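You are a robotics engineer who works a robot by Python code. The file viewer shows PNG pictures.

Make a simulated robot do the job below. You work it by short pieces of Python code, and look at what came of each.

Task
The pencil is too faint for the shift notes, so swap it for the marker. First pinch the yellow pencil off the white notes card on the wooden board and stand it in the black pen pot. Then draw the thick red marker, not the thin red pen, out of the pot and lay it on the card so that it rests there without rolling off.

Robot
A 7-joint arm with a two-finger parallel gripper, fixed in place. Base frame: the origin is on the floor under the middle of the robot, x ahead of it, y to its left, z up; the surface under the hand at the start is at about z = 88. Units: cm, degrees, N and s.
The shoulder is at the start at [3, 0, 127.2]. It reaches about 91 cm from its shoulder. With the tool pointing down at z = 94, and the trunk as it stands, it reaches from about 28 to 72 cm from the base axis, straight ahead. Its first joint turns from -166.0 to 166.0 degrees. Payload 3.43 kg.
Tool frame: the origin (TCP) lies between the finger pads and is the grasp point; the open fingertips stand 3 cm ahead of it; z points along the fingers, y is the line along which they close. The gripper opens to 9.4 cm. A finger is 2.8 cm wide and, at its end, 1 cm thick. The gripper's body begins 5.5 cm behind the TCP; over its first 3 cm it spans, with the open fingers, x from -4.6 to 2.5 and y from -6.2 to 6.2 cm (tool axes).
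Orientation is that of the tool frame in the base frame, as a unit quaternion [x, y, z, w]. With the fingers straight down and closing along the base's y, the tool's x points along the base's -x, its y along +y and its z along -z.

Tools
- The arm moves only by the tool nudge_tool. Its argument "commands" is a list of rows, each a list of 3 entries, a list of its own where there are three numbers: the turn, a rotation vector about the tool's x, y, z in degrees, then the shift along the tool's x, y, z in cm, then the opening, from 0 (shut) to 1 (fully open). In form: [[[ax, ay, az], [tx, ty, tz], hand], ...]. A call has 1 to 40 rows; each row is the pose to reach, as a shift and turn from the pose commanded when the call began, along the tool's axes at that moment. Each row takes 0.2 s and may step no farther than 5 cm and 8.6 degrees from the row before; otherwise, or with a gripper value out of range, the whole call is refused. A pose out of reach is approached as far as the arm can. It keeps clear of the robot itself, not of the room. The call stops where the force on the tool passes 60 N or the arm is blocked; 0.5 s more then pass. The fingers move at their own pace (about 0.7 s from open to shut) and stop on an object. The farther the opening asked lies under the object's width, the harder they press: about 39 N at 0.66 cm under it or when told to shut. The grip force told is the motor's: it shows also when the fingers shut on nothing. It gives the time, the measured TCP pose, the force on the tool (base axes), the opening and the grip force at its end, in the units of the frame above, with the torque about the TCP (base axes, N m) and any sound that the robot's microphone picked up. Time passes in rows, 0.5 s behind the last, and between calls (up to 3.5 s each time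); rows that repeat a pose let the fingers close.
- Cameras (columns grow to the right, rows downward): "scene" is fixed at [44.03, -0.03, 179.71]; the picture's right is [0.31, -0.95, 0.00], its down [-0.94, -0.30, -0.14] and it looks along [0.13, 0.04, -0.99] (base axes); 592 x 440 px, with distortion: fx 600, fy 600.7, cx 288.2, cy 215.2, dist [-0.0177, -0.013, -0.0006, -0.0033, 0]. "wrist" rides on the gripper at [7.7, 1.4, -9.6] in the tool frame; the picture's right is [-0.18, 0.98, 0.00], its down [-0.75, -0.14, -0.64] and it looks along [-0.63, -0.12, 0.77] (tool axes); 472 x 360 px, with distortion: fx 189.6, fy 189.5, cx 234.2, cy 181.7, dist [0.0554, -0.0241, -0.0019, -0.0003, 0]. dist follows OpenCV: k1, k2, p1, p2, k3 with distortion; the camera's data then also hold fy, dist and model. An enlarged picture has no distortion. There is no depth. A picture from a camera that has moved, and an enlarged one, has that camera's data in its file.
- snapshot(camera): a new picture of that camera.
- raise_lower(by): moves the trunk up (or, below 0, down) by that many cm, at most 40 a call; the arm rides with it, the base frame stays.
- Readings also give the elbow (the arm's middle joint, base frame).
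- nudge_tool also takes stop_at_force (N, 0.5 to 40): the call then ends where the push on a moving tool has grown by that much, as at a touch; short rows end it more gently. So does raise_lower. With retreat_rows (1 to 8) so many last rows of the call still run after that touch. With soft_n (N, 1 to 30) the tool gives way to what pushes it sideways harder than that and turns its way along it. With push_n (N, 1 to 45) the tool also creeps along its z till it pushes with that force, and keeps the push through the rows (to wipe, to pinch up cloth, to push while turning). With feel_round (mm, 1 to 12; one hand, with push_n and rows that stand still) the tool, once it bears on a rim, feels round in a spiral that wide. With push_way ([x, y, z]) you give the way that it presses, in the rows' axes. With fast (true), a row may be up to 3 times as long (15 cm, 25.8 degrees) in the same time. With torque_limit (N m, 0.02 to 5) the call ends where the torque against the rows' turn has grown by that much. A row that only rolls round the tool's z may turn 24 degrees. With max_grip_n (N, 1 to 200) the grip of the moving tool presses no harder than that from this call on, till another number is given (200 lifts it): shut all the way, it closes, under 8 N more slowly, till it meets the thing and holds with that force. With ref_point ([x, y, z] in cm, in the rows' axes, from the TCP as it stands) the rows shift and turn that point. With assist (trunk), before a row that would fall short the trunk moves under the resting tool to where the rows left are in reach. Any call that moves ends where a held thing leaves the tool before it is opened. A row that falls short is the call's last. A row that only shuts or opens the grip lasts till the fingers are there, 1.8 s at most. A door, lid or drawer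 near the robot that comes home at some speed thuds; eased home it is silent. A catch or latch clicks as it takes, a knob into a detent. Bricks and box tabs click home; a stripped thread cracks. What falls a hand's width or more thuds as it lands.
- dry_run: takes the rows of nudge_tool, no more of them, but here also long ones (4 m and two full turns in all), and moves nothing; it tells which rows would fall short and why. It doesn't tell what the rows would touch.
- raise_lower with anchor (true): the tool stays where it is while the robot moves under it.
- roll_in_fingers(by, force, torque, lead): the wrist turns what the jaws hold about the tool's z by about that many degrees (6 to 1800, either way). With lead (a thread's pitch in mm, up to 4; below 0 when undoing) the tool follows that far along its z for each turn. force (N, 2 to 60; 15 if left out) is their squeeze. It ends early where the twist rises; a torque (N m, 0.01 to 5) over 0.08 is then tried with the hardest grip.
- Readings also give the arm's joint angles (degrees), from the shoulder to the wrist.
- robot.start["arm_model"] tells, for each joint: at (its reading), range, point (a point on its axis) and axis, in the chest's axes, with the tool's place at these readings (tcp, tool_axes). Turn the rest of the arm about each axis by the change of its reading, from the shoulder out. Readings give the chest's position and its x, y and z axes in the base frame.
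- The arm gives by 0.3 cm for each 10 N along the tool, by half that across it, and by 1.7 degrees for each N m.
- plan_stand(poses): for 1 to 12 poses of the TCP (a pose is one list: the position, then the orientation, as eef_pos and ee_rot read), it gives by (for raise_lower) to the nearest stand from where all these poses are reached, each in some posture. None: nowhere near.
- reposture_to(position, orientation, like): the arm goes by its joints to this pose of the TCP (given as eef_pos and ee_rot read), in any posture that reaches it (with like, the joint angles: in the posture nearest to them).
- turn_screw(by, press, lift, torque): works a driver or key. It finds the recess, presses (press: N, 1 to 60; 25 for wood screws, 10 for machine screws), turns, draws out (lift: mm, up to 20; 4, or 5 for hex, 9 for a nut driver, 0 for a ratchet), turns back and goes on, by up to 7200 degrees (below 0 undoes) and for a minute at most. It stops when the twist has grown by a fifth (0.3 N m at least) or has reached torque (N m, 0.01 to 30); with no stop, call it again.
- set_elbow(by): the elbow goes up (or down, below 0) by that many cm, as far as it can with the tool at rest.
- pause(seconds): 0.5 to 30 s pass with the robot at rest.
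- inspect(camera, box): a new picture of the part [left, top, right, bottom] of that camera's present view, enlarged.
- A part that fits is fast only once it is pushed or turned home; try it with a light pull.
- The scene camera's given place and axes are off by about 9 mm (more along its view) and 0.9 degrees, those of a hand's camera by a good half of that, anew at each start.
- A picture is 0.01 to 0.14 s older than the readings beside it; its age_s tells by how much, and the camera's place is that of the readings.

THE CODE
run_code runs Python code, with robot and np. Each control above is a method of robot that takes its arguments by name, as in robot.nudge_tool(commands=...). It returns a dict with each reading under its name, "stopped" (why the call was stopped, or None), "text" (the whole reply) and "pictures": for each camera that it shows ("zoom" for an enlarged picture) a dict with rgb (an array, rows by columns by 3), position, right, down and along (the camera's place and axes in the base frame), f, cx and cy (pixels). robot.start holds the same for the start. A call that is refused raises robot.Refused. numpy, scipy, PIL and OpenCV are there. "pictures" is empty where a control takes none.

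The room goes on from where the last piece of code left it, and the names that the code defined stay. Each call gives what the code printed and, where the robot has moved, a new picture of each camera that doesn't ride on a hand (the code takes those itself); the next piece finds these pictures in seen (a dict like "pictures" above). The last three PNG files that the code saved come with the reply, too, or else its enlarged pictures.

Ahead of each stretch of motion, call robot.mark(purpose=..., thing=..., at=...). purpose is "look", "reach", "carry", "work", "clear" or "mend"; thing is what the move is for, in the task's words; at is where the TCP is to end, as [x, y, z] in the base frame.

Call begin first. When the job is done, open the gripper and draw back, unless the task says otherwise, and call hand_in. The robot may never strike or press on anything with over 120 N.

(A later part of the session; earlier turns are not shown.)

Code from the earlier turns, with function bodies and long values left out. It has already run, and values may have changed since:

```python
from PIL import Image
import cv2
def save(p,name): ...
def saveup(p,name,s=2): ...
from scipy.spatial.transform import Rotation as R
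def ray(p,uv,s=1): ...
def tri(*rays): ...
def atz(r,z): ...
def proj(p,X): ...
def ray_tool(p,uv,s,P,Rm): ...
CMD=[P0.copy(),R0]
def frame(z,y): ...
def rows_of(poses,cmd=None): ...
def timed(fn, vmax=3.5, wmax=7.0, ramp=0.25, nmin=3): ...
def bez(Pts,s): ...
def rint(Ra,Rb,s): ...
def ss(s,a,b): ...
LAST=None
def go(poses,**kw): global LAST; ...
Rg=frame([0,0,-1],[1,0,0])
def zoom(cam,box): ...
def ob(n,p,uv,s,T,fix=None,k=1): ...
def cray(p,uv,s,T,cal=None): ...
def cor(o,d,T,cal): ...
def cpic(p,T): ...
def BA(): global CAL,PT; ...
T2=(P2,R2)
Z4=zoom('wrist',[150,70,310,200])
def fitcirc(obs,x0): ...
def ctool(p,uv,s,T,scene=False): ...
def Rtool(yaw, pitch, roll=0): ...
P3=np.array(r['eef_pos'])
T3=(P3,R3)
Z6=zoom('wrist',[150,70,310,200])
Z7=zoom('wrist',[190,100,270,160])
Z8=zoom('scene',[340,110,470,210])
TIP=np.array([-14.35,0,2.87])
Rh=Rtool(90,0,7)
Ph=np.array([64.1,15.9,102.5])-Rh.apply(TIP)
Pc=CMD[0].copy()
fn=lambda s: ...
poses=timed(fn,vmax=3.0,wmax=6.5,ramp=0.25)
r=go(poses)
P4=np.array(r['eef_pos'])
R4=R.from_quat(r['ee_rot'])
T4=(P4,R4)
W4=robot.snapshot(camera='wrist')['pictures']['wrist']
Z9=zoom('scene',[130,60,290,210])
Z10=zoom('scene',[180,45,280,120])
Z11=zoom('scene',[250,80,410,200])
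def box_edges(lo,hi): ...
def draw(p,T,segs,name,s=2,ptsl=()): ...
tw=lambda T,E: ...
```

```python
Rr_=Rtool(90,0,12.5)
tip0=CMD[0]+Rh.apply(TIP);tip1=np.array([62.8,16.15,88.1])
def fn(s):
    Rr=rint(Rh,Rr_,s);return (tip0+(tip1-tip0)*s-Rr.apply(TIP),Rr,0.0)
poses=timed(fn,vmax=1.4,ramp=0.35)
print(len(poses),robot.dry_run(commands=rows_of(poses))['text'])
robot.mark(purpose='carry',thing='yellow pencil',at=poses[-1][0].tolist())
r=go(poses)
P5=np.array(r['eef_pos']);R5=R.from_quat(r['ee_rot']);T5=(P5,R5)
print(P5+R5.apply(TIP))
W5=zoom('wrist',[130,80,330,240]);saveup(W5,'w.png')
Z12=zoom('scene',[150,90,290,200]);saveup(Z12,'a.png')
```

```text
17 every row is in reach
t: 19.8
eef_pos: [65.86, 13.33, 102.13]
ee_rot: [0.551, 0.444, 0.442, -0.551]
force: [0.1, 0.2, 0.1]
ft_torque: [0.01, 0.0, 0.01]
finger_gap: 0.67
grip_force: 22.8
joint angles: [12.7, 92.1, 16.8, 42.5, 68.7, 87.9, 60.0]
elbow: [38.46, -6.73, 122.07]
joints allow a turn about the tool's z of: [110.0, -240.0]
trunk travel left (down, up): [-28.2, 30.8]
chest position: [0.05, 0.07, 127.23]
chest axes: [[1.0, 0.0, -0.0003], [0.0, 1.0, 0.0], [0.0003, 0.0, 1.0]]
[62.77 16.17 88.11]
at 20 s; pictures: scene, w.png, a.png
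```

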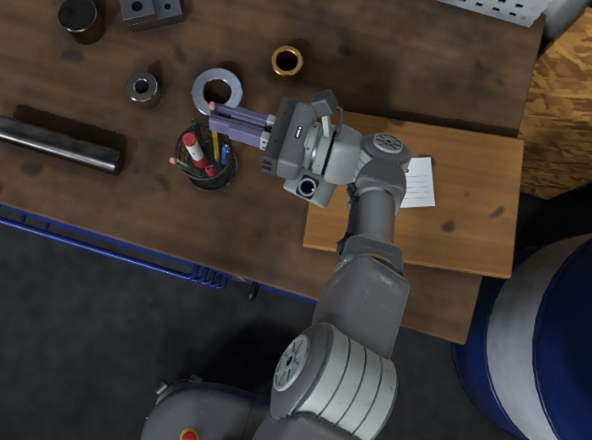

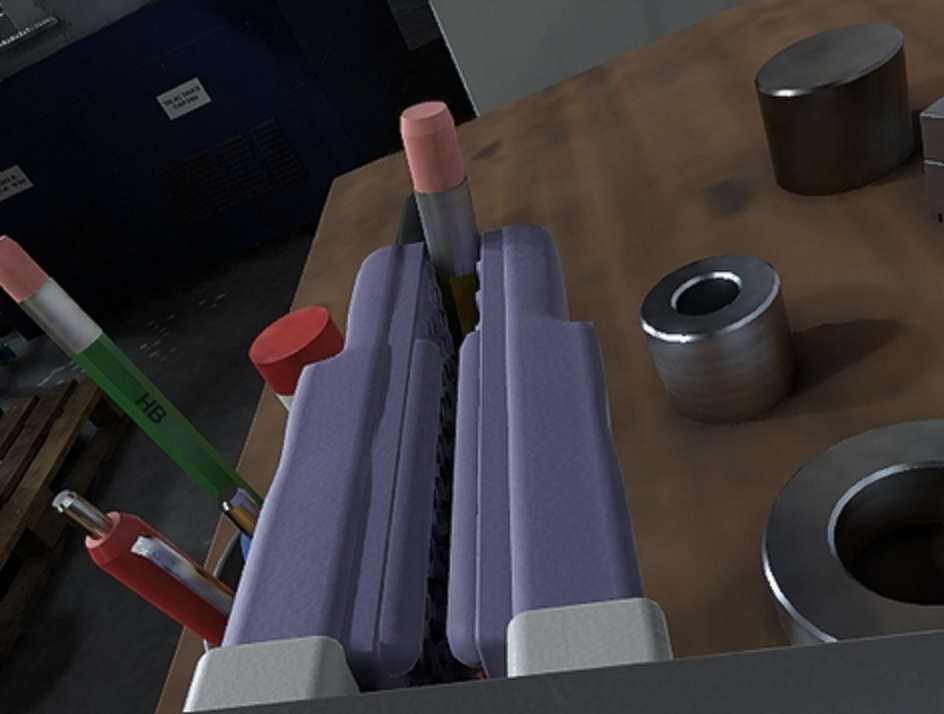

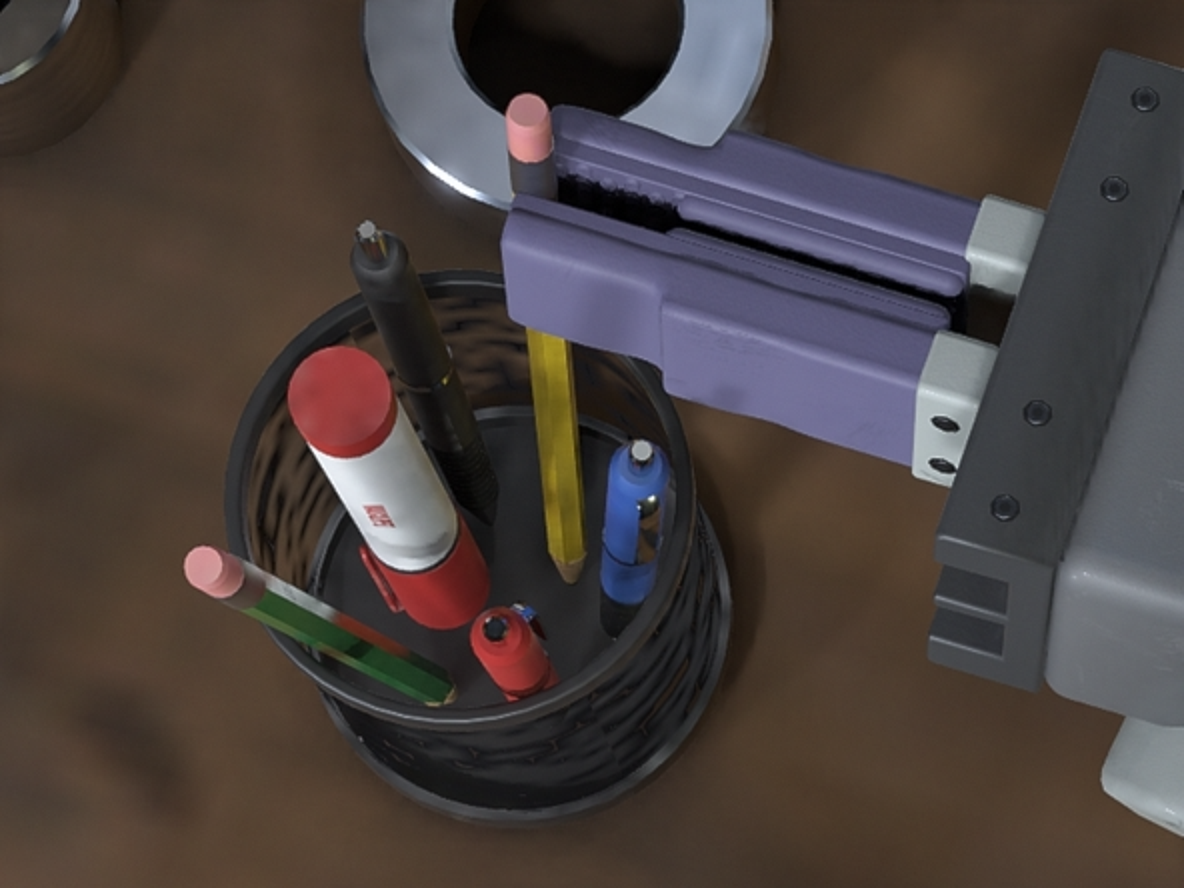

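```python
ob('redpen',W5,(63,497),2,T5);ob('marker',W5,(289,336),2,T5)
BA()
def seg(a_,b_,r,n=60): return [(np.array(a_)+(np.array(b_)-np.array(a_))*t,r) for t in np.linspace(0,1,n)]
def pen(bot,top,r):
    bot=np.array(bot);d=(top-bot)/np.linalg.norm(top-bot)
    return seg(bot,top-d*1.1,r)+seg(top-d*1.1,top-d*.1,.22,4)
OB={'black':pen([63.2,18.1,88],PT['black'],.52),'blue':pen([61.8,15,88],PT['blue'],.52),'red':pen([59.9,15.7,88],PT['redpen'],.52)+seg([59.2,14.6,100.7],[59.45,14.75,97.5],.2,10),
'green':seg([59.8,17.7,88],PT['green']-[0,0,.2],.4),'yellow':seg([62.77,16.17,88],[67,16.0,105],.4),
'marker':seg([61.82,18.62,88.5],PT['marker']-[0,0,.5],.9),
'pot':[(np.array([61.67+4*np.cos(t),17+4*np.sin(t),z]),.25) for t in np.linspace(0,2*np.pi,60) for z in (97.1,96,95,93,91)]}
def hand_boxes(gap):
    h=gap/2;B={}
    for sg,n in ((1,'+'),(-1,'-')):
        for k,(z0,z1,t,w) in enumerate([(0.3,3,1.05,1.4),(-4.1,.3,1.5,1.4),(-5.5,-4.1,1.75,1.5)]):
            ys=sorted([sg*h,sg*(h+t)]);B['f%s%d'%(n,k)]=([-w,ys[0],z0],[w,ys[1],z1])
    B['body']=([-4.6,-6.2,-13],[2.5,6.2,-5.5]);B['aux']=([-9.6,-7.5,-16],[0,1.5,-8.5]);B['cam']=([2,-1,-13],[10,3.5,-8]);B['wrist']=([-5,-5,-25],[5,5,-13])
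    return B
def clear(P,Rr,gap,skip=()):
    out={}
    for n,S in OB.items():
        if n in skip: continue
        X=Rr.inv().apply(np.array([s[0] for s in S])-P);rad=np.array([s[1] for s in S])
        out[n]=min((round(float((np.linalg.norm(np.maximum(0,np.maximum(np.array(lo)-X,X-np.array(hi))),axis=1)-rad).min()),2),k) for k,(lo,hi) in hand_boxes(gap).items())
    return out
def mgrasp(yaw,be,past=0.68,zc=101.2):
    Rr=Rtool(yaw,be);hdir=np.array([np.cos(np.radians(yaw)),np.sin(np.radians(yaw)),0])
    return np.r_[PT['marker'][:2],zc]+past*hdir-Rr.apply([1.4,0,3]),Rr
for be in (0,10,20,30,45):
    for yaw in (-5,0,5):
        print(be,yaw,clear(*mgrasp(yaw,be),3.0))
```

```text
cost 31.480630126136283 207 scene [ 0.2  -0.18  1.11] [-0.42 -0.58 -0.79] wrist [-0.53  0.18  0.71] [ 0.36 -0.51 -0.27] finger [1.38 0.09 2.82]
bBL [53.82 -0.63 89.89] [0.15 0.1  0.26]
black [ 64.51  18.83 102.29] [0.1  0.11 0.17]
blue [ 61.92  13.35 102.38] [0.09 0.09 0.15]
bolt [ -8.49  -0.28 -15.21] [0.08 0.11 0.53]
cBL [61.13 -6.13 90.52] [0.04 0.05 0.05]
cBR [ 65.56 -18.17  90.53] [0.04 0.05 0.05]
cTL [68.34 -3.49 90.52] [0.03 0.05 0.05]
cTR [ 72.76 -15.48  90.52] [0.07 0.06 0.05]
eraser [66.93 -2.18 90.82] [0.03 0.05 0.1 ]
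green [ 57.64  18.91 105.35] [0.09 0.11 0.15]
l0 [65.84 -5.24 90.52] [0.03 0.05 0.05]
l1 [65.07 -5.53 90.51] [0.03 0.05 0.05]
l2 [64.27 -5.83 90.52] [0.03 0.05 0.05]
l3 [63.48 -6.12 90.51] [0.03 0.04 0.05]
l4 [62.68 -6.41 90.51] [0.04 0.04 0.05]
marker [ 61.75  18.53 101.86] [0.06 0.09 0.05]
redpen [ 58.46  14.84 102.39] [0.07 0.06 0.05]
tip [ 66.95 -19.77  90.99] [0.05 0.07 0.09]
[]
0 -5 {'black': (1.56, 'f-0'), 'blue': (1.61, 'f+0'), 'red': (0.17, 'f+1'), 'green': (0.73, 'f+1'), 'yellow': (2.64, 'f+0'), 'marker': (0.58, 'f-0'), 'pot': (1.05, 'f+1')}
0 0 {'black': (1.7, 'f-0'), 'blue': (1.64, 'f+0'), 'red': (-0.07, 'f+1'), 'green': (1.0, 'f-1'), 'yellow': (2.45, 'f+0'), 'marker': (0.58, 'f-0'), 'pot': (1.05, 'f+1')}
0 5 {'black': (1.69, 'f+0'), 'blue': (1.63, 'f+0'), 'red': (-0.33, 'f+1'), 'green': (0.68, 'f-1'), 'yellow': (2.23, 'f+0'), 'marker': (0.58, 'f-0'), 'pot': (1.05, 'f+1')}
10 -5 {'black': (1.68, 'f-0'), 'blue': (1.64, 'f+0'), 'red': (0.21, 'f+1'), 'green': (0.76, 'f+1'), 'yellow': (3.12, 'f+0'), 'marker': (0.58, 'f-0'), 'pot': (1.1, 'f-0')}
10 0 {'black': (1.82, 'f-0'), 'blue': (1.64, 'f+0'), 'red': (-0.03, 'f+1'), 'green': (0.94, 'f-1'), 'yellow': (2.93, 'f+0'), 'marker': (0.58, 'f-0'), 'pot': (1.09, 'f-0')}
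10 5 {'black': (1.96, 'f-0'), 'blue': (1.65, 'f+0'), 'red': (-0.3, 'f+1'), 'green': (0.62, 'f-1'), 'yellow': (2.71, 'f+0'), 'marker': (0.58, 'f-0'), 'pot': (1.1, 'f-0')}
20 -5 {'black': (1.68, 'f-0'), 'blue': (1.78, 'f+0'), 'red': (0.25, 'f+1'), 'green': (0.8, 'f+1'), 'yellow': (3.32, 'f+0'), 'marker': (0.58, 'f-0'), 'pot': (1.22, 'f-0')}
20 0 {'black': (1.82, 'f-0'), 'blue': (1.7, 'f+0'), 'red': (-0.0, 'f+1'), 'green': (0.88, 'f-1'), 'yellow': (3.12, 'f+0'), 'marker': (0.59, 'f-0'), 'pot': (1.22, 'f-0')}
20 5 {'black': (1.96, 'f-0'), 'blue': (1.65, 'f+0'), 'red': (-0.27, 'f+1'), 'green': (0.55, 'f-1'), 'yellow': (2.91, 'f+0'), 'marker': (0.59, 'f-0'), 'pot': (1.22, 'f-0')}
30 -5 {'black': (1.68, 'f-0'), 'blue': (1.86, 'f+0'), 'red': (0.31, 'f+1'), 'green': (0.84, 'f+1'), 'yellow': (3.32, 'f+0'), 'marker': (0.59, 'f-0'), 'pot': (1.43, 'f-0')}
30 0 {'black': (1.82, 'f-0'), 'blue': (1.81, 'f+0'), 'red': (0.04, 'f+1'), 'green': (0.8, 'f-1'), 'yellow': (3.12, 'f+0'), 'marker': (0.59, 'f-0'), 'pot': (1.43, 'f-0')}
30 5 {'black': (1.96, 'f-0'), 'blue': (1.72, 'f+0'), 'red': (-0.23, 'f+1'), 'green': (0.46, 'f-1'), 'yellow': (2.91, 'f+0'), 'marker': (0.59, 'f-0'), 'pot': (1.43, 'f-0')}
45 -5 {'black': (1.68, 'f-0'), 'blue': (1.9, 'f+0'), 'red': (0.38, 'f+1'), 'green': (0.9, 'f+1'), 'yellow': (3.32, 'f+0'), 'marker': (0.59, 'f-0'), 'pot': (1.87, 'f-0')}
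45 0 {'black': (1.82, 'f-0'), 'blue': (1.88, 'f+0'), 'red': (0.1, 'f+1'), 'green': (0.72, 'f-1'), 'yellow': (3.12, 'f+0'), 'marker': (0.59, 'f-0'), 'pot': (1.87, 'f-0')}
45 5 {'black': (1.96, 'f-0'), 'blue': (1.83, 'f+0'), 'red': (-0.18, 'f+1'), 'green': (0.36, 'f-1'), 'yellow': (2.91, 'f+0'), 'marker': (0.59, 'f-0'), 'pot': (1.87, 'f-0')}
at 20 s; pictures: none, as the robot has not moved
```

```python
AM=robot.start['arm_model'];q0=np.array(AM['at']);AX=np.array(AM['axis']);AP=np.array(AM['point']);CH=np.array([0.05,0.07,127.25])
def fk(q):
    Rr=R.identity();t=np.zeros(3);ax=[];pt=[]
    for i in range(7):
        ax.append(Rr.apply(AX[i]));pt.append(Rr.apply(AP[i])+t+CH)
        Ri=R.from_rotvec(AX[i]*np.radians(q[i]-q0[i]));t=t+Rr.apply(AP[i]-Ri.apply(AP[i]));Rr=Rr*Ri
    P=Rr.apply(AM['tcp'])+t+CH
    return P,Rr*R.from_matrix(np.array(AM['tool_axes']).T),np.array(ax),np.array(pt)
def track(q,poses):
    q=np.array(q,float);out=[]
    for P,Rr,g in poses:
        for it in range(40):
            p,rr,ax,pt=fk(q);e=np.r_[(P-p)/30,(Rr*rr.inv()).as_rotvec()]
            J=np.r_[np.cross(ax,p-pt).T/30,ax.T];q=q+np.degrees(J.T@np.linalg.solve(J@J.T+1e-4*np.eye(6),e*.3))
        out.append(q.copy())
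    return np.array(out)
qn=LAST['joint angles'];print(fk(qn)[0],P5)
def transit(be,yaw=-8,gap=2.9):
    Pm,Rm=mgrasp(yaw,be,zc=101.0);Pc,Rc=CMD[0].copy(),CMD[1]
    F=np.array([0,0,3.])
    f0=Pc+Rc.apply(F);f1=Pm+Rm.apply(F)+[0,0,8.5]
    def fn(s):
        Rr=rint(Rc,Rm,ss(s,0.12,1.0));return (bez([f0,f0+[0.3,-4.5,2],f0+[-1,-2,12],f1+[0,-1,2],f1],s)-Rr.apply(F),Rr,(2.0+(gap-2.0)*ss(s,.3,.6))/9.4)
    return timed(fn,vmax=1.6,wmax=6,ramp=.25),Pm,Rm
for be in (20,30,40):
    ps,Pm,Rm=transit(be)
    Rl=Rtool(110,90+be)
    more=[(Pm,Rm,.3),(Pm+[0,0,18],Rm,.3)]+[(Pm+[0,0,18]+s*(np.array([65,-4,96])-Pm-[0,0,18]),rint(Rm,Rl,s),.3) for s in np.linspace(0.1,1,10)]
    print(be,robot.dry_run(commands=rows_of(ps+more))['text'])
    Q=track(qn,ps+more);print(np.round(Q[::2]))
    print([min(clear(P,Rr,g*9.4).values())[0] for P,Rr,g in ps])
```

```text
[ 65.86  13.45 102.23] [ 65.86  13.33 102.13]
20 would fall short: row 17, 18, 19, 20, 21, 22, 23, 24, 25, 26, 27, 28, 29 (row 17: joint 5 at its end (1 is at the shoulder); short by 0.5 cm and 3.0 degrees; another posture of the arm reaches the last pose; with assist the robot looks for a place from which the rows are in reach)
[[ 13.  93.  17.  42.  69.  88.  61.]
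 [ 13.  92.  17.  42.  68.  89.  61.]
 [ 15.  88.  16.  47.  69.  88.  60.]
 [ 19.  77.  18.  69.  75.  76.  51.]
 [ 22.  68.  20.  86.  86.  65.  40.]
 [ 23.  62.  23.  99. 102.  55.  27.]
 [ 22.  57.  25. 110. 124.  52.  12.]
 [ 16.  53.  24. 117. 148.  54.  -1.]
 [  8.  51.  23. 121. 171.  58. -10.]
 [  0.  50.  23. 121. 193.  63. -17.]
 [ -7.  51.  24. 118. 211.  67. -22.]
 [-10.  53.  24. 115. 219.  69. -25.]
 [-10.  54.  24. 114. 219.  70. -25.]
 [ -8.  40.  27. 117. 227.  62. -33.]
 [ -1.  39.  22. 118. 213.  41. -48.]
 [ -0.  41.  12. 112. 205.  18. -66.]
 [ -7.  47.  -2. 101. 197.  -4. -79.]
 [-11.  56. -12.  87. 185. -22. -88.]
 [-12.  68. -17.  73. 173. -36. -99.]]
[0.2, 0.19, 0.28, 0.72, 1.25, 1.67, 1.93, 2.21, 2.57, 2.94, 3.3, 3.64, 3.95, 4.23, 4.5, 4.75, 4.83, 4.66, 4.42, 4.07, 3.7, 3.36, 3.04, 2.82, 2.79]
30 every row is in reach
[[  13.   93.   17.   42.   69.   88.   61.]
 [  13.   92.   17.   42.   68.   89.   61.]
 [  15.   88.   16.   47.   69.   88.   60.]
 [  19.   76.   17.   69.   74.   76.   52.]
 [  21.   67.   19.   86.   85.   64.   43.]
 [  22.   60.   22.   99.  100.   54.   33.]
 [  20.   54.   23.  109.  122.   48.   19.]
 [  13.   49.   21.  116.  146.   47.    8.]
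 [   3.   45.   17.  120.  171.   47.   -1.]
 [  -8.   43.   13.  120.  195.   47.   -9.]
 [ -17.   44.   10.  117.  217.   47.  -18.]
 [ -21.   46.    9.  114.  228.   48.  -23.]
 [ -22.   46.    9.  114.  228.   49.  -23.]
 [ -22.   33.    8.  115.  239.   41.  -35.]
 [ -18.   35.    2.  114.  230.   23.  -55.]
 [ -24.   41.  -15.  107.  227.    2.  -75.]
 [ -28.   51.  -28.   97.  215.  -15.  -84.]
 [ -28.   62.  -33.   86.  202.  -26.  -93.]
 [ -27.   74.  -37.   74.  190.  -33. -103.]]
[0.2, 0.19, 0.28, 0.72, 1.26, 1.68, 1.95, 2.24, 2.61, 2.99, 3.36, 3.71, 4.04, 4.36, 4.67, 4.96, 5.23, 5.05, 4.82, 4.48, 4.11, 3.76, 3.43, 3.22, 3.19]
40 every row is in reach
[[ 13.  93.  17.  42.  69.  88.  61.]
 [ 13.  92.  17.  42.  68.  89.  61.]
 [ 15.  89.  16.  46.  68.  89.  60.]
 [ 18.  77.  17.  66.  73.  78.  54.]
 [ 20.  68.  18.  83.  82.  65.  48.]
 [ 20.  60.  20.  96.  94.  54.  41.]
 [ 19.  53.  21. 106. 112.  45.  31.]
 [ 13.  47.  19. 113. 134.  40.  21.]
 [  3.  42.  14. 117. 158.  37.  12.]
 [-11.  39.   5. 118. 182.  33.   5.]
 [-27.  40.  -6. 116. 207.  28.  -5.]
 [-40.  42. -17. 112. 228.  23. -14.]
 [-43.  44. -19. 111. 233.  22. -16.]
 [-37.  55. -12. 108. 225.  30.  -7.]
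 [-57.  41. -45. 110. 256.  -2. -50.]
 [-51.  48. -47. 104. 242. -16. -62.]
 [-45.  57. -48.  96. 229. -25. -74.]
 [-41.  66. -49.  88. 217. -31. -86.]
 [-38.  77. -50.  79. 206. -33. -97.]]
[0.2, 0.19, 0.26, 0.65, 1.17, 1.6, 1.9, 2.17, 2.51, 2.89, 3.26, 3.62, 3.98, 4.32, 4.66, 4.99, 5.31, 5.39, 5.22, 4.96, 4.62, 4.27, 3.94, 3.63, 3.45, 3.43]
at 20 s; pictures: scene
```

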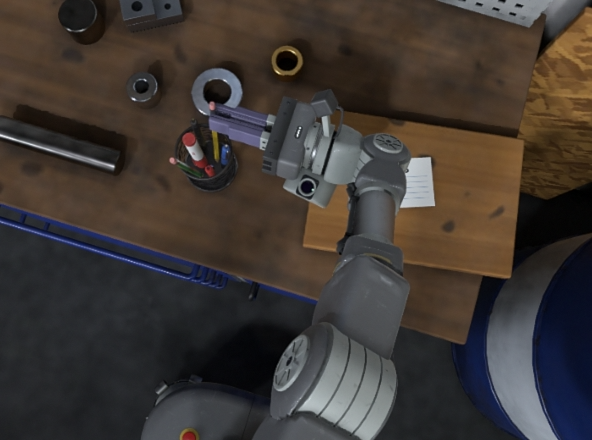

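```python
F=np.array([0,0,3.])
def transit(be,bump,yaw=-8,gap=2.9,up=8.5):
    Pm,Rm=mgrasp(yaw,be,zc=101.0);Pc,Rc=CMD[0].copy(),CMD[1]
    f0=Pc+Rc.apply(F);f1=Pm+Rm.apply(F)+[0,0,up]
    def fn(s):
        u=ss(s,0.12,1.0)
        Rr=Rtool(90+(yaw-90)*u,be*u+bump*np.sin(np.pi*u),12.5*(1-u))
        return (bez([f0,f0+[0.3,-4.5,2],f0+[-1,-2,12],f1+[0,-1,2],f1],s)-Rr.apply(F),Rr,(2.0+(gap-2.0)*ss(s,.3,.6))/9.4)
    return timed(fn,vmax=1.6,wmax=6,ramp=.25),Pm,Rm
for be in (35,45):
  for bump in (0,10,20,25,30,35,40):
    ps,Pm,Rm=transit(be,bump)
    Q=track(qn,ps)
    print(be,bump,len(ps),np.round(Q[-1]),'maxstep',np.round(np.abs(np.diff(Q,axis=0)).max(0)),robot.dry_run(commands=rows_of(ps+[(Pm,Rm,.3),(Pm,Rtool(-30,0),.3)]))['text'][:110])
print(track([-4.8, 77.0, -21.7, 54.9, 27.1, 52.5, 72.4],[(bez([P3,P3+[0,0,16],Ph+[0.5,-12,3],Ph],s),rint(Rg,Rh,ss(s,0.05,1.0)),0.0) for s in np.linspace(0,1,20)])[-1])
```

```text
35 0 26 [-20.  44.  10. 113. 233.  42. -29.] maxstep [ 5.  6.  2. 11. 12.  7.  7.] every row is in reach
35 10 26 [-37.  44. -11. 113. 230.  32. -16.] maxstep [ 7.  6.  4. 11. 12.  7.  6.] every row is in reach
35 20 27 [-57.  51. -36. 113. 215.  21.  12.] maxstep [ 9.  7.  7. 10. 13.  7.  5.] every row is in reach
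35 25 28 [-63.  55. -45. 113. 201.  17.  31.] maxstep [10.  7.  9. 10. 13.  7.  5.] every row is in reach
35 30 29 [-67.  59. -51. 113. 186.  16.  51.] maxstep [12.  7. 12. 10. 16.  6.  8.] every row is in reach
35 35 30 [-70.  62. -56. 113. 172.  16.  68.] maxstep [14.  7. 15. 10. 29.  6. 21.] every row is in reach
35 40 31 [ -9.  47.  24. 113.  53. -50. 144.] maxstep [16.  7. 23.  9.  8. 17. 11.] every row is in reach
45 0 27 [-43.  43. -21. 109. 244.  14. -27.] maxstep [ 7.  6.  6. 12. 12.  7.  6.] every row is in reach
45 10 27 [-54.  48. -37. 109. 212.   6.  11.] maxstep [ 9.  7.  8. 11. 11.  7.  4.] every row is in reach
45 20 28 [-58.  50. -42. 109. 178.   5.  47.] maxstep [10.  7.  9. 10. 11.  7.  4.] every row is in reach
45 25 28 [-60.  51. -45. 109. 156.   6.  72.] maxstep [12.  7. 12. 10. 14.  7.  5.] every row is in reach
45 30 29 [-21.  41.   7. 109.  70. -29. 135.] maxstep [ 5.  7. 10. 10.  4. 11. 10.] every row is in reach
45 35 30 [-34.  41.  -9. 109.  68. -20. 143.] maxstep [ 6.  7.  5.  9.  4.  9. 11.] every row is in reach
45 40 32 [-40.  42. -18. 109.  66. -16. 149.] maxstep [ 6.  6.  5.  9.  4.  8. 11.] every row is in reach
[15.71 71.58 18.12 60.97 70.66 86.21 57.48]
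at 20 s; pictures: scene
```

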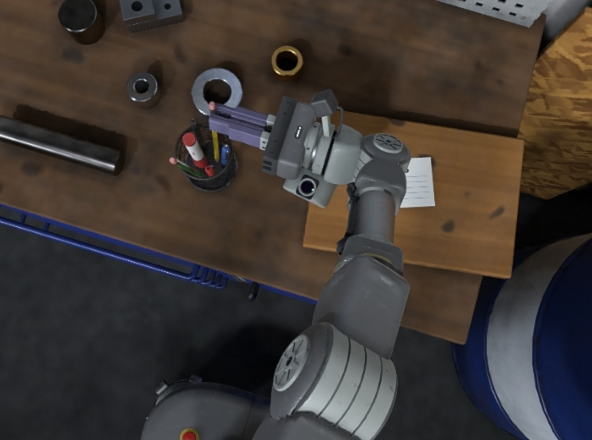

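```python
def track2(q,poses,lim=155):
    q=np.array(q,float);out=[]
    for P,Rr,g in poses:
        for it in range(40):
            p,rr,ax,pt=fk(q);e=np.r_[(P-p)/30,(Rr*rr.inv()).as_rotvec()]
            J=np.r_[np.cross(ax,p-pt).T/30,ax.T];dq=np.degrees(J.T@np.linalg.solve(J@J.T+1e-4*np.eye(6),e*.3))
            if q[4]+dq[4]>lim:
                J[:,4]=0;dq=np.degrees(J.T@np.linalg.solve(J@J.T+1e-4*np.eye(6),e*.3))
            q=q+dq
        out.append(q.copy())
    return np.array(out)
cc=np.mean([PT[k] for k in ('cTL','cTR','cBL','cBR')],0);cd=PT['cTR']+PT['cBR']-PT['cTL']-PT['cBL'];cd/=np.linalg.norm(cd);print(cc,cd)
for be,bump in ((30,10),(35,15),(40,15),(45,15)):
    ps,Pm,Rm=transit(be,bump)
    mc=Rm.inv().apply(PT['marker']-[0,0,6.95]-Pm)
    for yl in (110,-70):
        Rl=Rtool(yl,90+be);Pl=cc+[0,0,1]-Rl.apply(mc)
        more=[(Pm+[0,0,z],Rm,.3) for z in (4,0,4,8,12,16)]+timed(lambda s:(bez([Pm+[0,0,16],Pl+[0,0,18],Pl],s),rint(Rm,Rl,s),.3))
        Q=track2(qn,ps+more);n=len(ps)
        print(be,bump,yl,Pl,round(np.degrees((Rm.inv()*Rl).magnitude())),robot.dry_run(commands=rows_of(ps[::2]+more[::2]+more[-1:]))['text'][:150])
        print(np.round(Q[[n-1,n+1,n+5,n+15,-1]]),np.round(np.abs(np.diff(Q,axis=0)).max(0)))
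```

```text
[ 66.95 -10.82  90.52] [ 0.35 -0.94  0.  ]
30 10 110 [64.77 -4.83 94.14] 137 every row is in reach
[[-79.  79. -70. 114. 154.  23. 103.]
 [-81.  98. -71. 109. 155.  26. 120.]
 [-82.  73. -78. 115. 133.  24. 117.]
 [-60.  80. -83. 110. 118.  56.  83.]
 [-41. 108. -89.  74.  87.  61.  43.]] [38. 20. 45. 11. 12.  9. 39.]
30 10 -70 [ 69.13 -16.81  94.14] 105 would fall short: row 25, 26, 27, 28 (row 25: the arm is stretched; short by 0.6 cm and 2.0 degrees; no clear posture reaches the last pose from here;
[[-79.  79. -70. 114. 154.  23. 103.]
 [-81.  98. -71. 109. 155.  26. 120.]
 [-82.  73. -78. 115. 133.  24. 117.]
 [-36.  63. -63.  94.  86.  45. 155.]
 [-21.  71. -53. 107.  76.  85. 174.]] [ 67.  49.  45. 172.  12.  19.  87.]
35 15 110 [64.67 -4.56 94.1 ] 137 every row is in reach
[[-74.  68. -62. 113. 155.  18.  90.]
 [-76.  86. -64. 109. 155.  24. 107.]
 [-76.  58. -67. 113. 133.  14. 104.]
 [-54.  61. -66. 107. 100.  35.  82.]
 [-41.  95. -70.  75.  60.  43.  53.]] [23. 10. 24. 11. 13.  7. 18.]
35 15 -70 [ 69.23 -17.08  94.1 ] 105 would fall short: row 25, 26, 27, 28 (row 25: the arm is stretched; short by 2.1 cm and 6.0 degrees; no clear posture reaches the last pose from here;
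[[-74.  68. -62. 113. 155.  18.  90.]
 [-76.  86. -64. 109. 155.  24. 107.]
 [-76.  58. -67. 113. 133.  14. 104.]
 [ 25.  48.  31.  90. 135. -29.  63.]
 [ 43.  92.  63.  48. 143. -83.  64.]] [ 57.  35.  37. 139.  13.  59.  42.]
40 15 110 [64.57 -4.3  94.04] 137 every row is in reach
[[-67.  59. -54. 111. 155.  12.  81.]
 [-69.  75. -56. 108. 155.  19.  95.]
 [-68.  46. -54. 111. 137.   4.  89.]
 [ -7.  38.   4. 104. 118. -16.  35.]
 [ -1.  72.  11.  75. 106. -51. -48.]] [17.  9. 17. 11. 12.  7. 14.]
40 15 -70 [ 69.32 -17.34  94.04] 105 would fall short: row 26, 27, 28, 29 (row 26: the arm is stretched; short by 3.7 cm and 12.0 degrees; no clear posture reaches the last pose from here
[[ -67.   59.  -54.  111.  155.   12.   81.]
 [ -69.   75.  -56.  108.  155.   19.   95.]
 [ -68.   46.  -54.  111.  137.    4.   89.]
 [  22.   48.   26.   86.  152.  -32.   48.]
 [   5.  104.   84.  -36.  129. -113.   32.]] [ 80.  23.  20. 161.  15.  50.  64.]
45 15 110 [64.48 -4.04 93.95] 137 every row is in reach
[[-60.  51. -45. 109. 155.   6.  72.]
 [-62.  66. -48. 106. 155.  14.  84.]
 [-58.  39. -41. 108. 142.  -4.  77.]
 [-10.  39.   2. 100. 133. -22.  21.]
 [ -8.  73.   2.  74. 110. -50. -45.]] [15.  8. 15. 11. 11.  7. 12.]
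45 15 -70 [ 69.42 -17.6   93.95] 105 would fall short: row 25, 26, 27, 28, 29 (row 25: the arm is stretched; short by 0.7 cm and 2.0 degrees; no clear posture reaches the last pose from h
[[-60.  51. -45. 109. 155.   6.  72.]
 [-62.  66. -48. 106. 155.  14.  84.]
 [-58.  39. -41. 108. 142.  -4.  77.]
 [ 24.  51.  29.  82. 155. -39.  43.]
 [ 36. 101.  80.  26. 136. -99.  58.]] [39. 17. 15. 80. 11. 28. 31.]
at 20 s; pictures: scene
```

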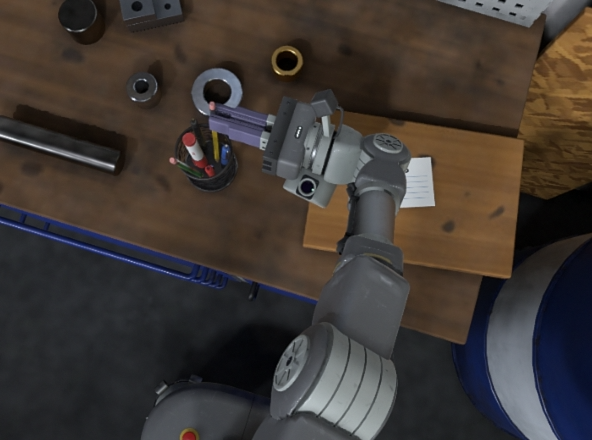

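```python
Pc,Rc=CMD[0].copy(),CMD[1]
Pe=Pc+[0.3,-2.6,1.6]
robot.mark(purpose='clear',thing='yellow pencil',at=Pe.tolist())
g=1.8/9.4
poses=[(Pc,Rc,g)]+timed(lambda s:(bez([Pc,Pc+[0.1,-1.8,0],Pe],s),Rc,g),vmax=1.0,ramp=.35)
print([min(clear(P,Rr,g*9.4,skip=('yellow',)).values())[0] for P,Rr,g in poses])
r=go(poses)
P6=np.array(r['eef_pos']);R6=R.from_quat(r['ee_rot']);T6=(P6,R6)
W6=zoom('wrist',[110,80,330,245]);saveup(W6,'w.png')
Z13=zoom('scene',[150,90,290,200]);saveup(Z13,'a.png')
```

```text
[0.83, 0.84, 1.04, 1.41, 1.64, 1.88, 1.92]
t: 22.0
eef_pos: [66.15, 10.67, 103.58]
ee_rot: [0.552, 0.444, 0.443, -0.55]
force: [0.7, 0.2, -0.4]
ft_torque: [-0.05, -0.02, -0.04]
finger_gap: 1.76
grip_force: 0.0
joint angles: [14.8, 90.5, 16.4, 42.8, 67.9, 89.8, 61.2]
elbow: [38.39, -8.21, 123.35]
joints allow a turn about the tool's z of: [110.0, -240.0]
trunk travel left (down, up): [-28.2, 30.8]
chest position: [0.05, 0.06, 127.23]
chest axes: [[1.0, 0.0, -0.0003], [0.0, 1.0, 0.0001], [0.0003, -0.0001, 1.0]]
at 22 s; pictures: scene, w.png, a.png
```

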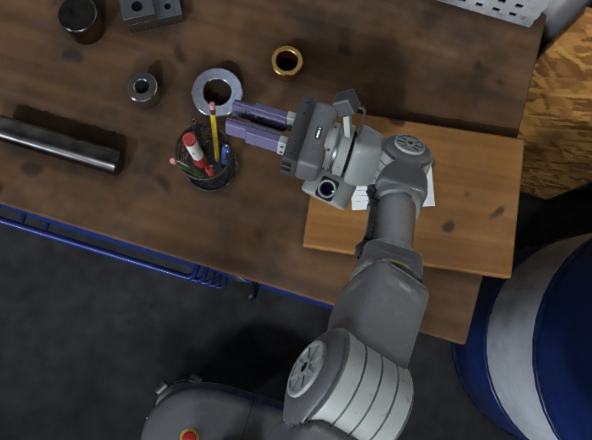

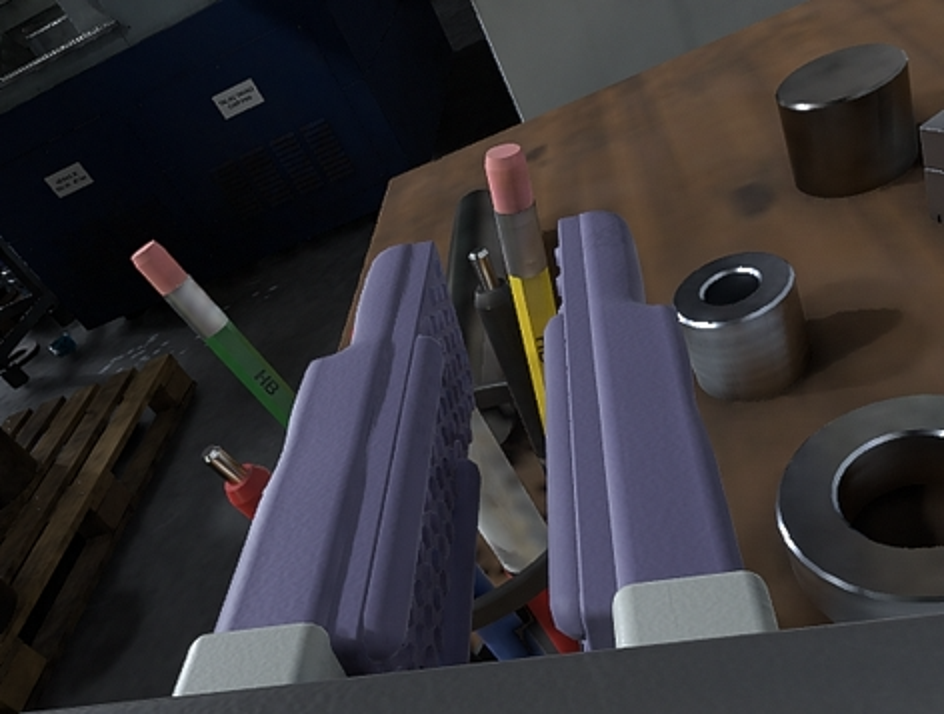

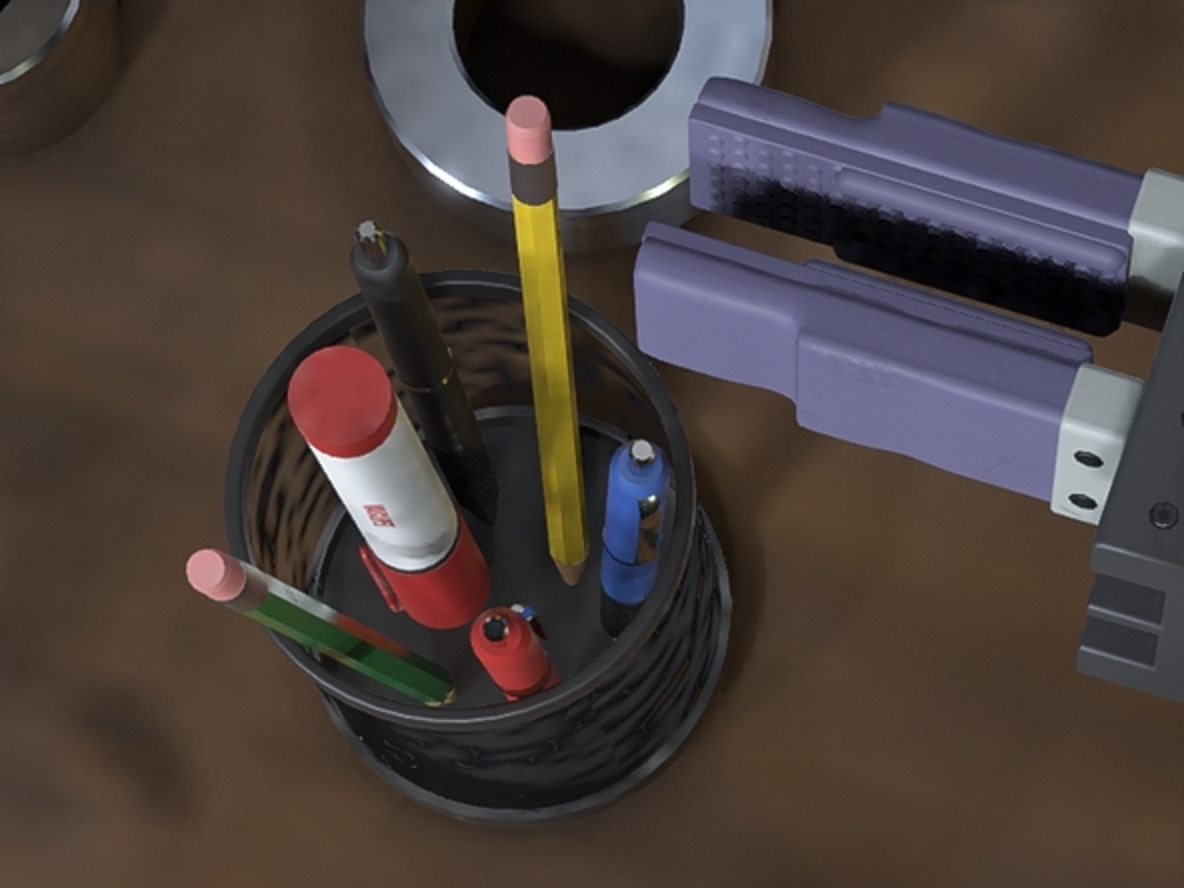

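```python
for n,u0,u1 in [('green',(207,569),(143,250)),('black',(367,230),(478,255)),('redpen',(496,628),(211,453)),('yellow',(526,113),(504,151))]:
    print(n,tri(cray(Z13,u0,2,None),cray(W6,u1,2,T6)))
OB['green']=seg([59.8,17.7,88],tri(cray(Z13,(207,569),2,None),cray(W6,(143,250),2,T6))[0]-[0,0,.2],.4)
qn=LAST['joint angles']
def transit(be,bump,yaw=-8,gap=2.9,up=6.0):
    Pm,Rm=mgrasp(yaw,be,zc=100.7);Pc,Rc=CMD[0].copy(),CMD[1]
    f0=Pc+Rc.apply(F);f1=Pm+Rm.apply(F)+[-0.8,0.11,up]
    def fn(s):
        u=ss(s,0.03,1.0)
        Rr=Rtool(90+(yaw-90)*u,be*u+bump*np.sin(np.pi*u),12.5*(1-u))
        return (bez([f0,f0+[0,-0.5,4.5],f1+[0.5,-2,1.5],f1],s)-Rr.apply(F),Rr,(1.8+(gap-1.8)*ss(s,.3,.5))/9.4)
    return timed(fn,vmax=1.6,wmax=6,ramp=.25),Pm,Rm
ps,Pm,Rm=transit(43,14)
print(len(ps),robot.dry_run(commands=rows_of(ps+[(Pm,Rm,.3),(Pm+[0,0,15],Rm,.3)]))['text'])
print(np.round(track2(qn,ps+[(Pm,Rm,.3)])[::2]))
print([min(clear(P,Rr,g*9.4).values())[0] for P,Rr,g in ps])
print(clear(Pm,Rm,2.9))
```

```text
green (array([ 57.68,  18.68, 105.5 ]), [0.03, 0.03])
black (array([ 64.54,  18.78, 102.45]), [0.02, 0.02])
redpen (array([ 58.7 ,  14.57, 102.43]), [0.03, 0.03])
yellow (array([ 66.47,  16.28, 105.27]), [0.02, 0.02])
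25 every row is in reach
[[ 15.  91.  16.  41.  68.  90.  62.]
 [ 15.  89.  16.  44.  68.  90.  61.]
 [ 17.  79.  16.  62.  70.  79.  54.]
 [ 18.  69.  15.  78.  76.  66.  47.]
 [ 18.  61.  16.  91.  85.  53.  41.]
 [ 16.  55.  17. 100.  99.  41.  34.]
 [ 12.  49.  17. 107. 118.  32.  24.]
 [  2.  45.  10. 112. 142.  28.  16.]
 [-22.  43. -11. 114. 155.  28.  26.]
 [-49.  50. -39. 114. 155.  26.  54.]
 [-61.  56. -49. 113. 155.  18.  72.]
 [-65.  59. -50. 111. 155.  12.  80.]
 [-65.  59. -50. 111. 155.  12.  80.]]
[1.92, 1.97, 1.98, 1.98, 2.0, 2.06, 2.15, 2.27, 2.4, 2.55, 2.72, 2.89, 3.08, 3.27, 3.1, 2.69, 2.33, 2.04, 1.86, 1.63, 1.44, 1.44, 1.22, 1.01, 0.97]
{'black': (1.55, 'f-0'), 'blue': (1.88, 'f+0'), 'red': (0.55, 'f+1'), 'green': (0.46, 'f+1'), 'yellow': (3.3, 'f+0'), 'marker': (0.54, 'f-0'), 'pot': (1.31, 'f-0')}
at 22 s; pictures: scene
```

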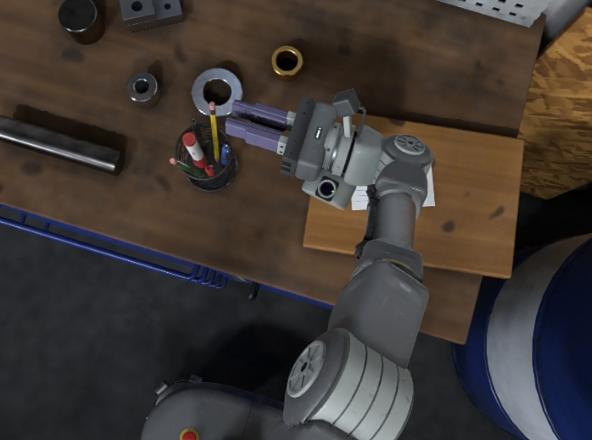

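```python
OB['red']=pen([59.9,15.7,88],np.array([58.7,14.57,102.43]),.52)
ps,Pm,Rm=transit(43,17,yaw=-4,up=7.0)
print(len(ps),robot.dry_run(commands=rows_of(ps+[(Pm,Rm,.3),(Pm+[0,0,15],Rm,.3)]))['text'])
cl=[min(clear(P,Rr,g*9.4).values())[0] for P,Rr,g in ps];print(cl);print(clear(Pm,Rm,2.9))
assert min(cl)>1.2
robot.mark(purpose='reach',thing='thick red marker',at=ps[-1][0].tolist())
r=go(ps)
P7=np.array(r['eef_pos']);R7=R.from_quat(r['ee_rot']);T7=(P7,R7)
print(P7-CMD[0],np.degrees((R7*CMD[1].inv()).as_rotvec()))
W7=zoom('wrist',[150,120,310,242]);saveup(W7,'w.png')
Z14=zoom('scene',[120,90,280,210]);saveup(Z14,'a.png')
```

```text
24 every row is in reach
[1.93, 1.97, 1.98, 1.98, 2.02, 2.1, 2.22, 2.37, 2.54, 2.73, 2.93, 3.15, 3.38, 3.61, 3.26, 2.93, 2.65, 2.45, 2.29, 2.05, 1.91, 1.89, 1.71, 1.67]
{'black': (1.66, 'f-0'), 'blue': (1.89, 'f+0'), 'red': (0.57, 'f+1'), 'green': (0.7, 'f+1'), 'yellow': (3.16, 'f+0'), 'marker': (0.54, 'f-0'), 'pot': (1.3, 'f-0')}
t: 27.1
eef_pos: [58.39, 18.91, 108.73]
ee_rot: [0.917, -0.035, 0.397, 0.013]
force: [0.1, -0.4, 0.1]
ft_torque: [0.0, -0.02, 0.02]
finger_gap: 2.77
grip_force: 0.2
joint angles: [-62.3, 54.7, -47.0, 112.3, 161.4, 14.0, 66.8]
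elbow: [20.23, 26.22, 146.21]
joints allow a turn about the tool's z of: [110.0, -330.0]
trunk travel left (down, up): [-28.2, 30.8]
chest position: [0.03, 0.1, 127.23]
chest axes: [[1.0, 0.0, -0.0002], [0.0, 1.0, -0.0002], [0.0002, 0.0002, 1.0]]
[-0.09  0.1   0.01] [ 0.24  0.17 -0.27]
at 27 s; pictures: scene, w.png, a.png
```

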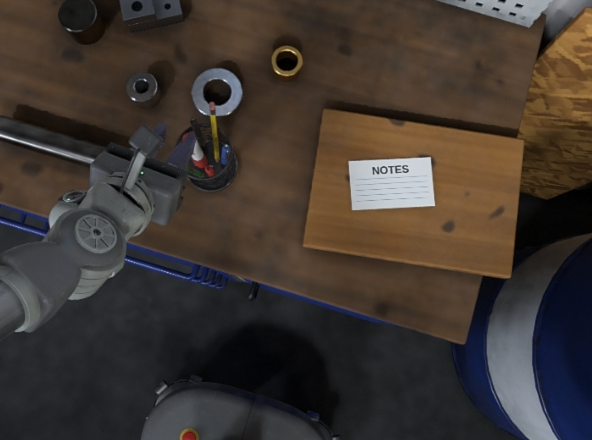

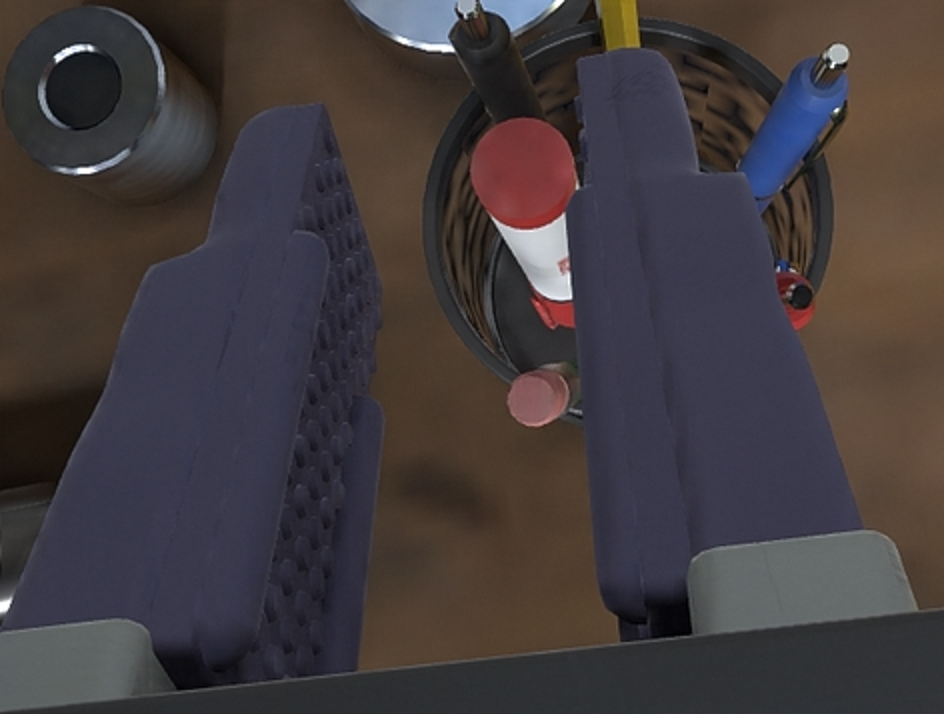

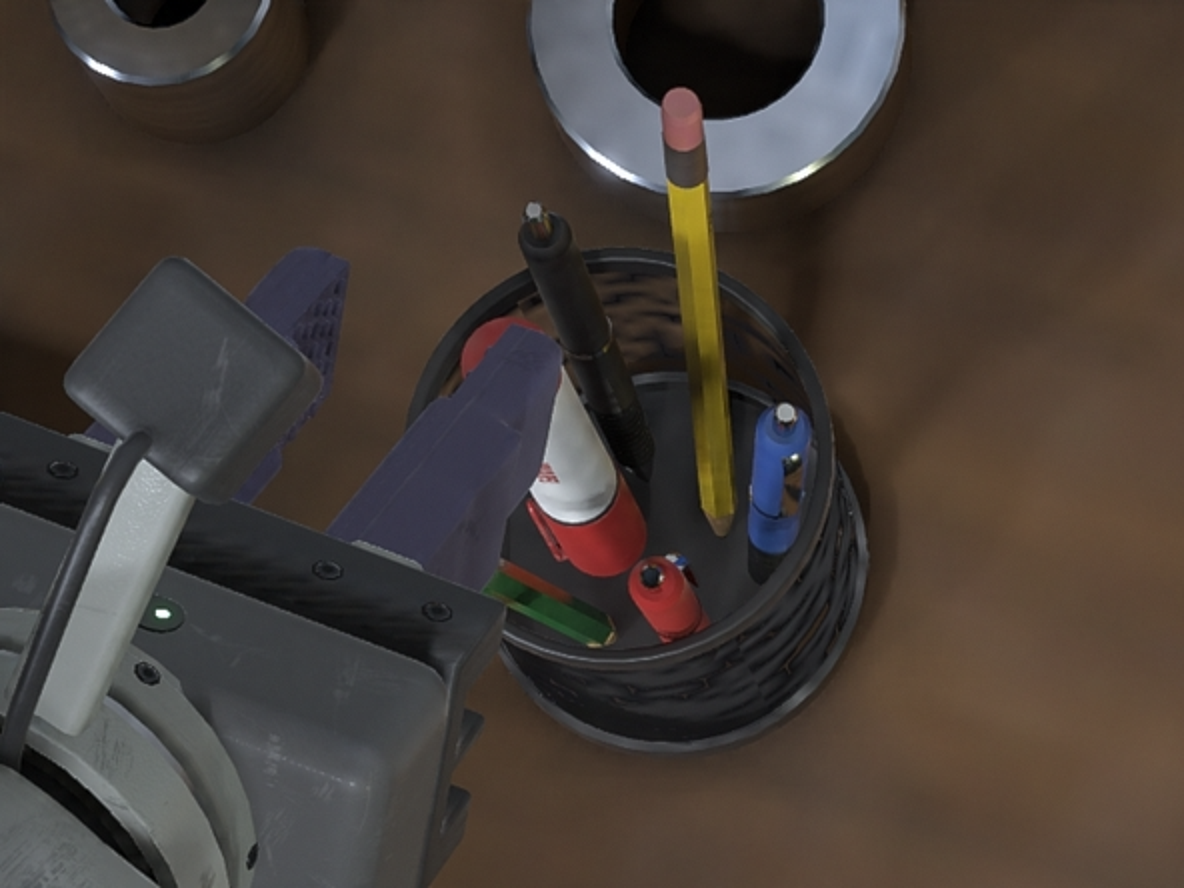

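```python
for n,uv,z in [('marker',(523,168),101.85),('green',(534,399),105.5),('red',(799,296),102.43),('blue',(837,54),102.4),('black',(467,4),102.45)]:
    X=atz(cray(W7,uv,2,T7),z);print(n,X,'tool',R7.inv().apply(X-P7))
print('blue',tri(cray(W7,(837,54),2,T7),cray(Z14,(785,413),2,None)),atz(cray(Z14,(785,413),2,None),102.4))
print('marker',tri(cray(W7,(523,168),2,T7),cray(W5,(289,336),2,T5),cray(Z13,(340,397),2,None)))
for uv in [(349,263),(563,349),(511,327)]:
    o,dd=ctool(Z14,uv,2,T7,1);print(o+dd*(1.38-o[0])/dd[0])
for uv in [(322,104),(578,57)]:
    o,dd=ctool(W7,uv,2,T7);print(o+dd*(1.38-o[0])/dd[0])
for z in (89,91.5):
    print('clip',atz(cray(W7,(535,300) if z>90 else (552,326),2,T7),z),atz(cray(Z13,(366,552) if z>90 else (394,608),2,None),z))
print('clip',tri(cray(W7,(535,300),2,T7),cray(Z13,(366,552),2,None)))
Z15=zoom('scene',[325,135,465,235]);saveup(Z15,'a.png')
```

```text
marker [ 61.96  18.41 101.85] tool [-2.55  0.26  7.33]
green [ 57.78  18.68 105.5 ] tool [-2.76  0.29  1.78]
red [ 58.79  14.58 102.43] tool [-4.09  4.32  4.82]
blue [ 62.45  13.14 102.4 ] tool [-1.54  5.47  7.58]
black [ 64.73  18.74 102.45] tool [-0.24 -0.28  8.92]
blue (array([ 62.29,  13.21, 102.7 ]), [0.05, 0.05]) [ 62.31  13.24 102.4 ]
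marker (array([ 61.85,  18.4 , 101.96]), [0.08, 0.04, 0.05])
[ 1.38 -1.44  2.6 ]
[1.38 2.51 2.51]
[1.38 1.54 2.56]
[ 1.38 -1.53  2.76]
[1.38 1.48 2.87]
clip [61.15 19.23 89.  ] [61.   19.14 89.  ]
clip [61.54 19.38 91.5 ] [61.41 19.46 91.5 ]
clip (array([61.38, 19.35, 92.02]), [0.07, 0.07])
at 27 s; pictures: a.png
```

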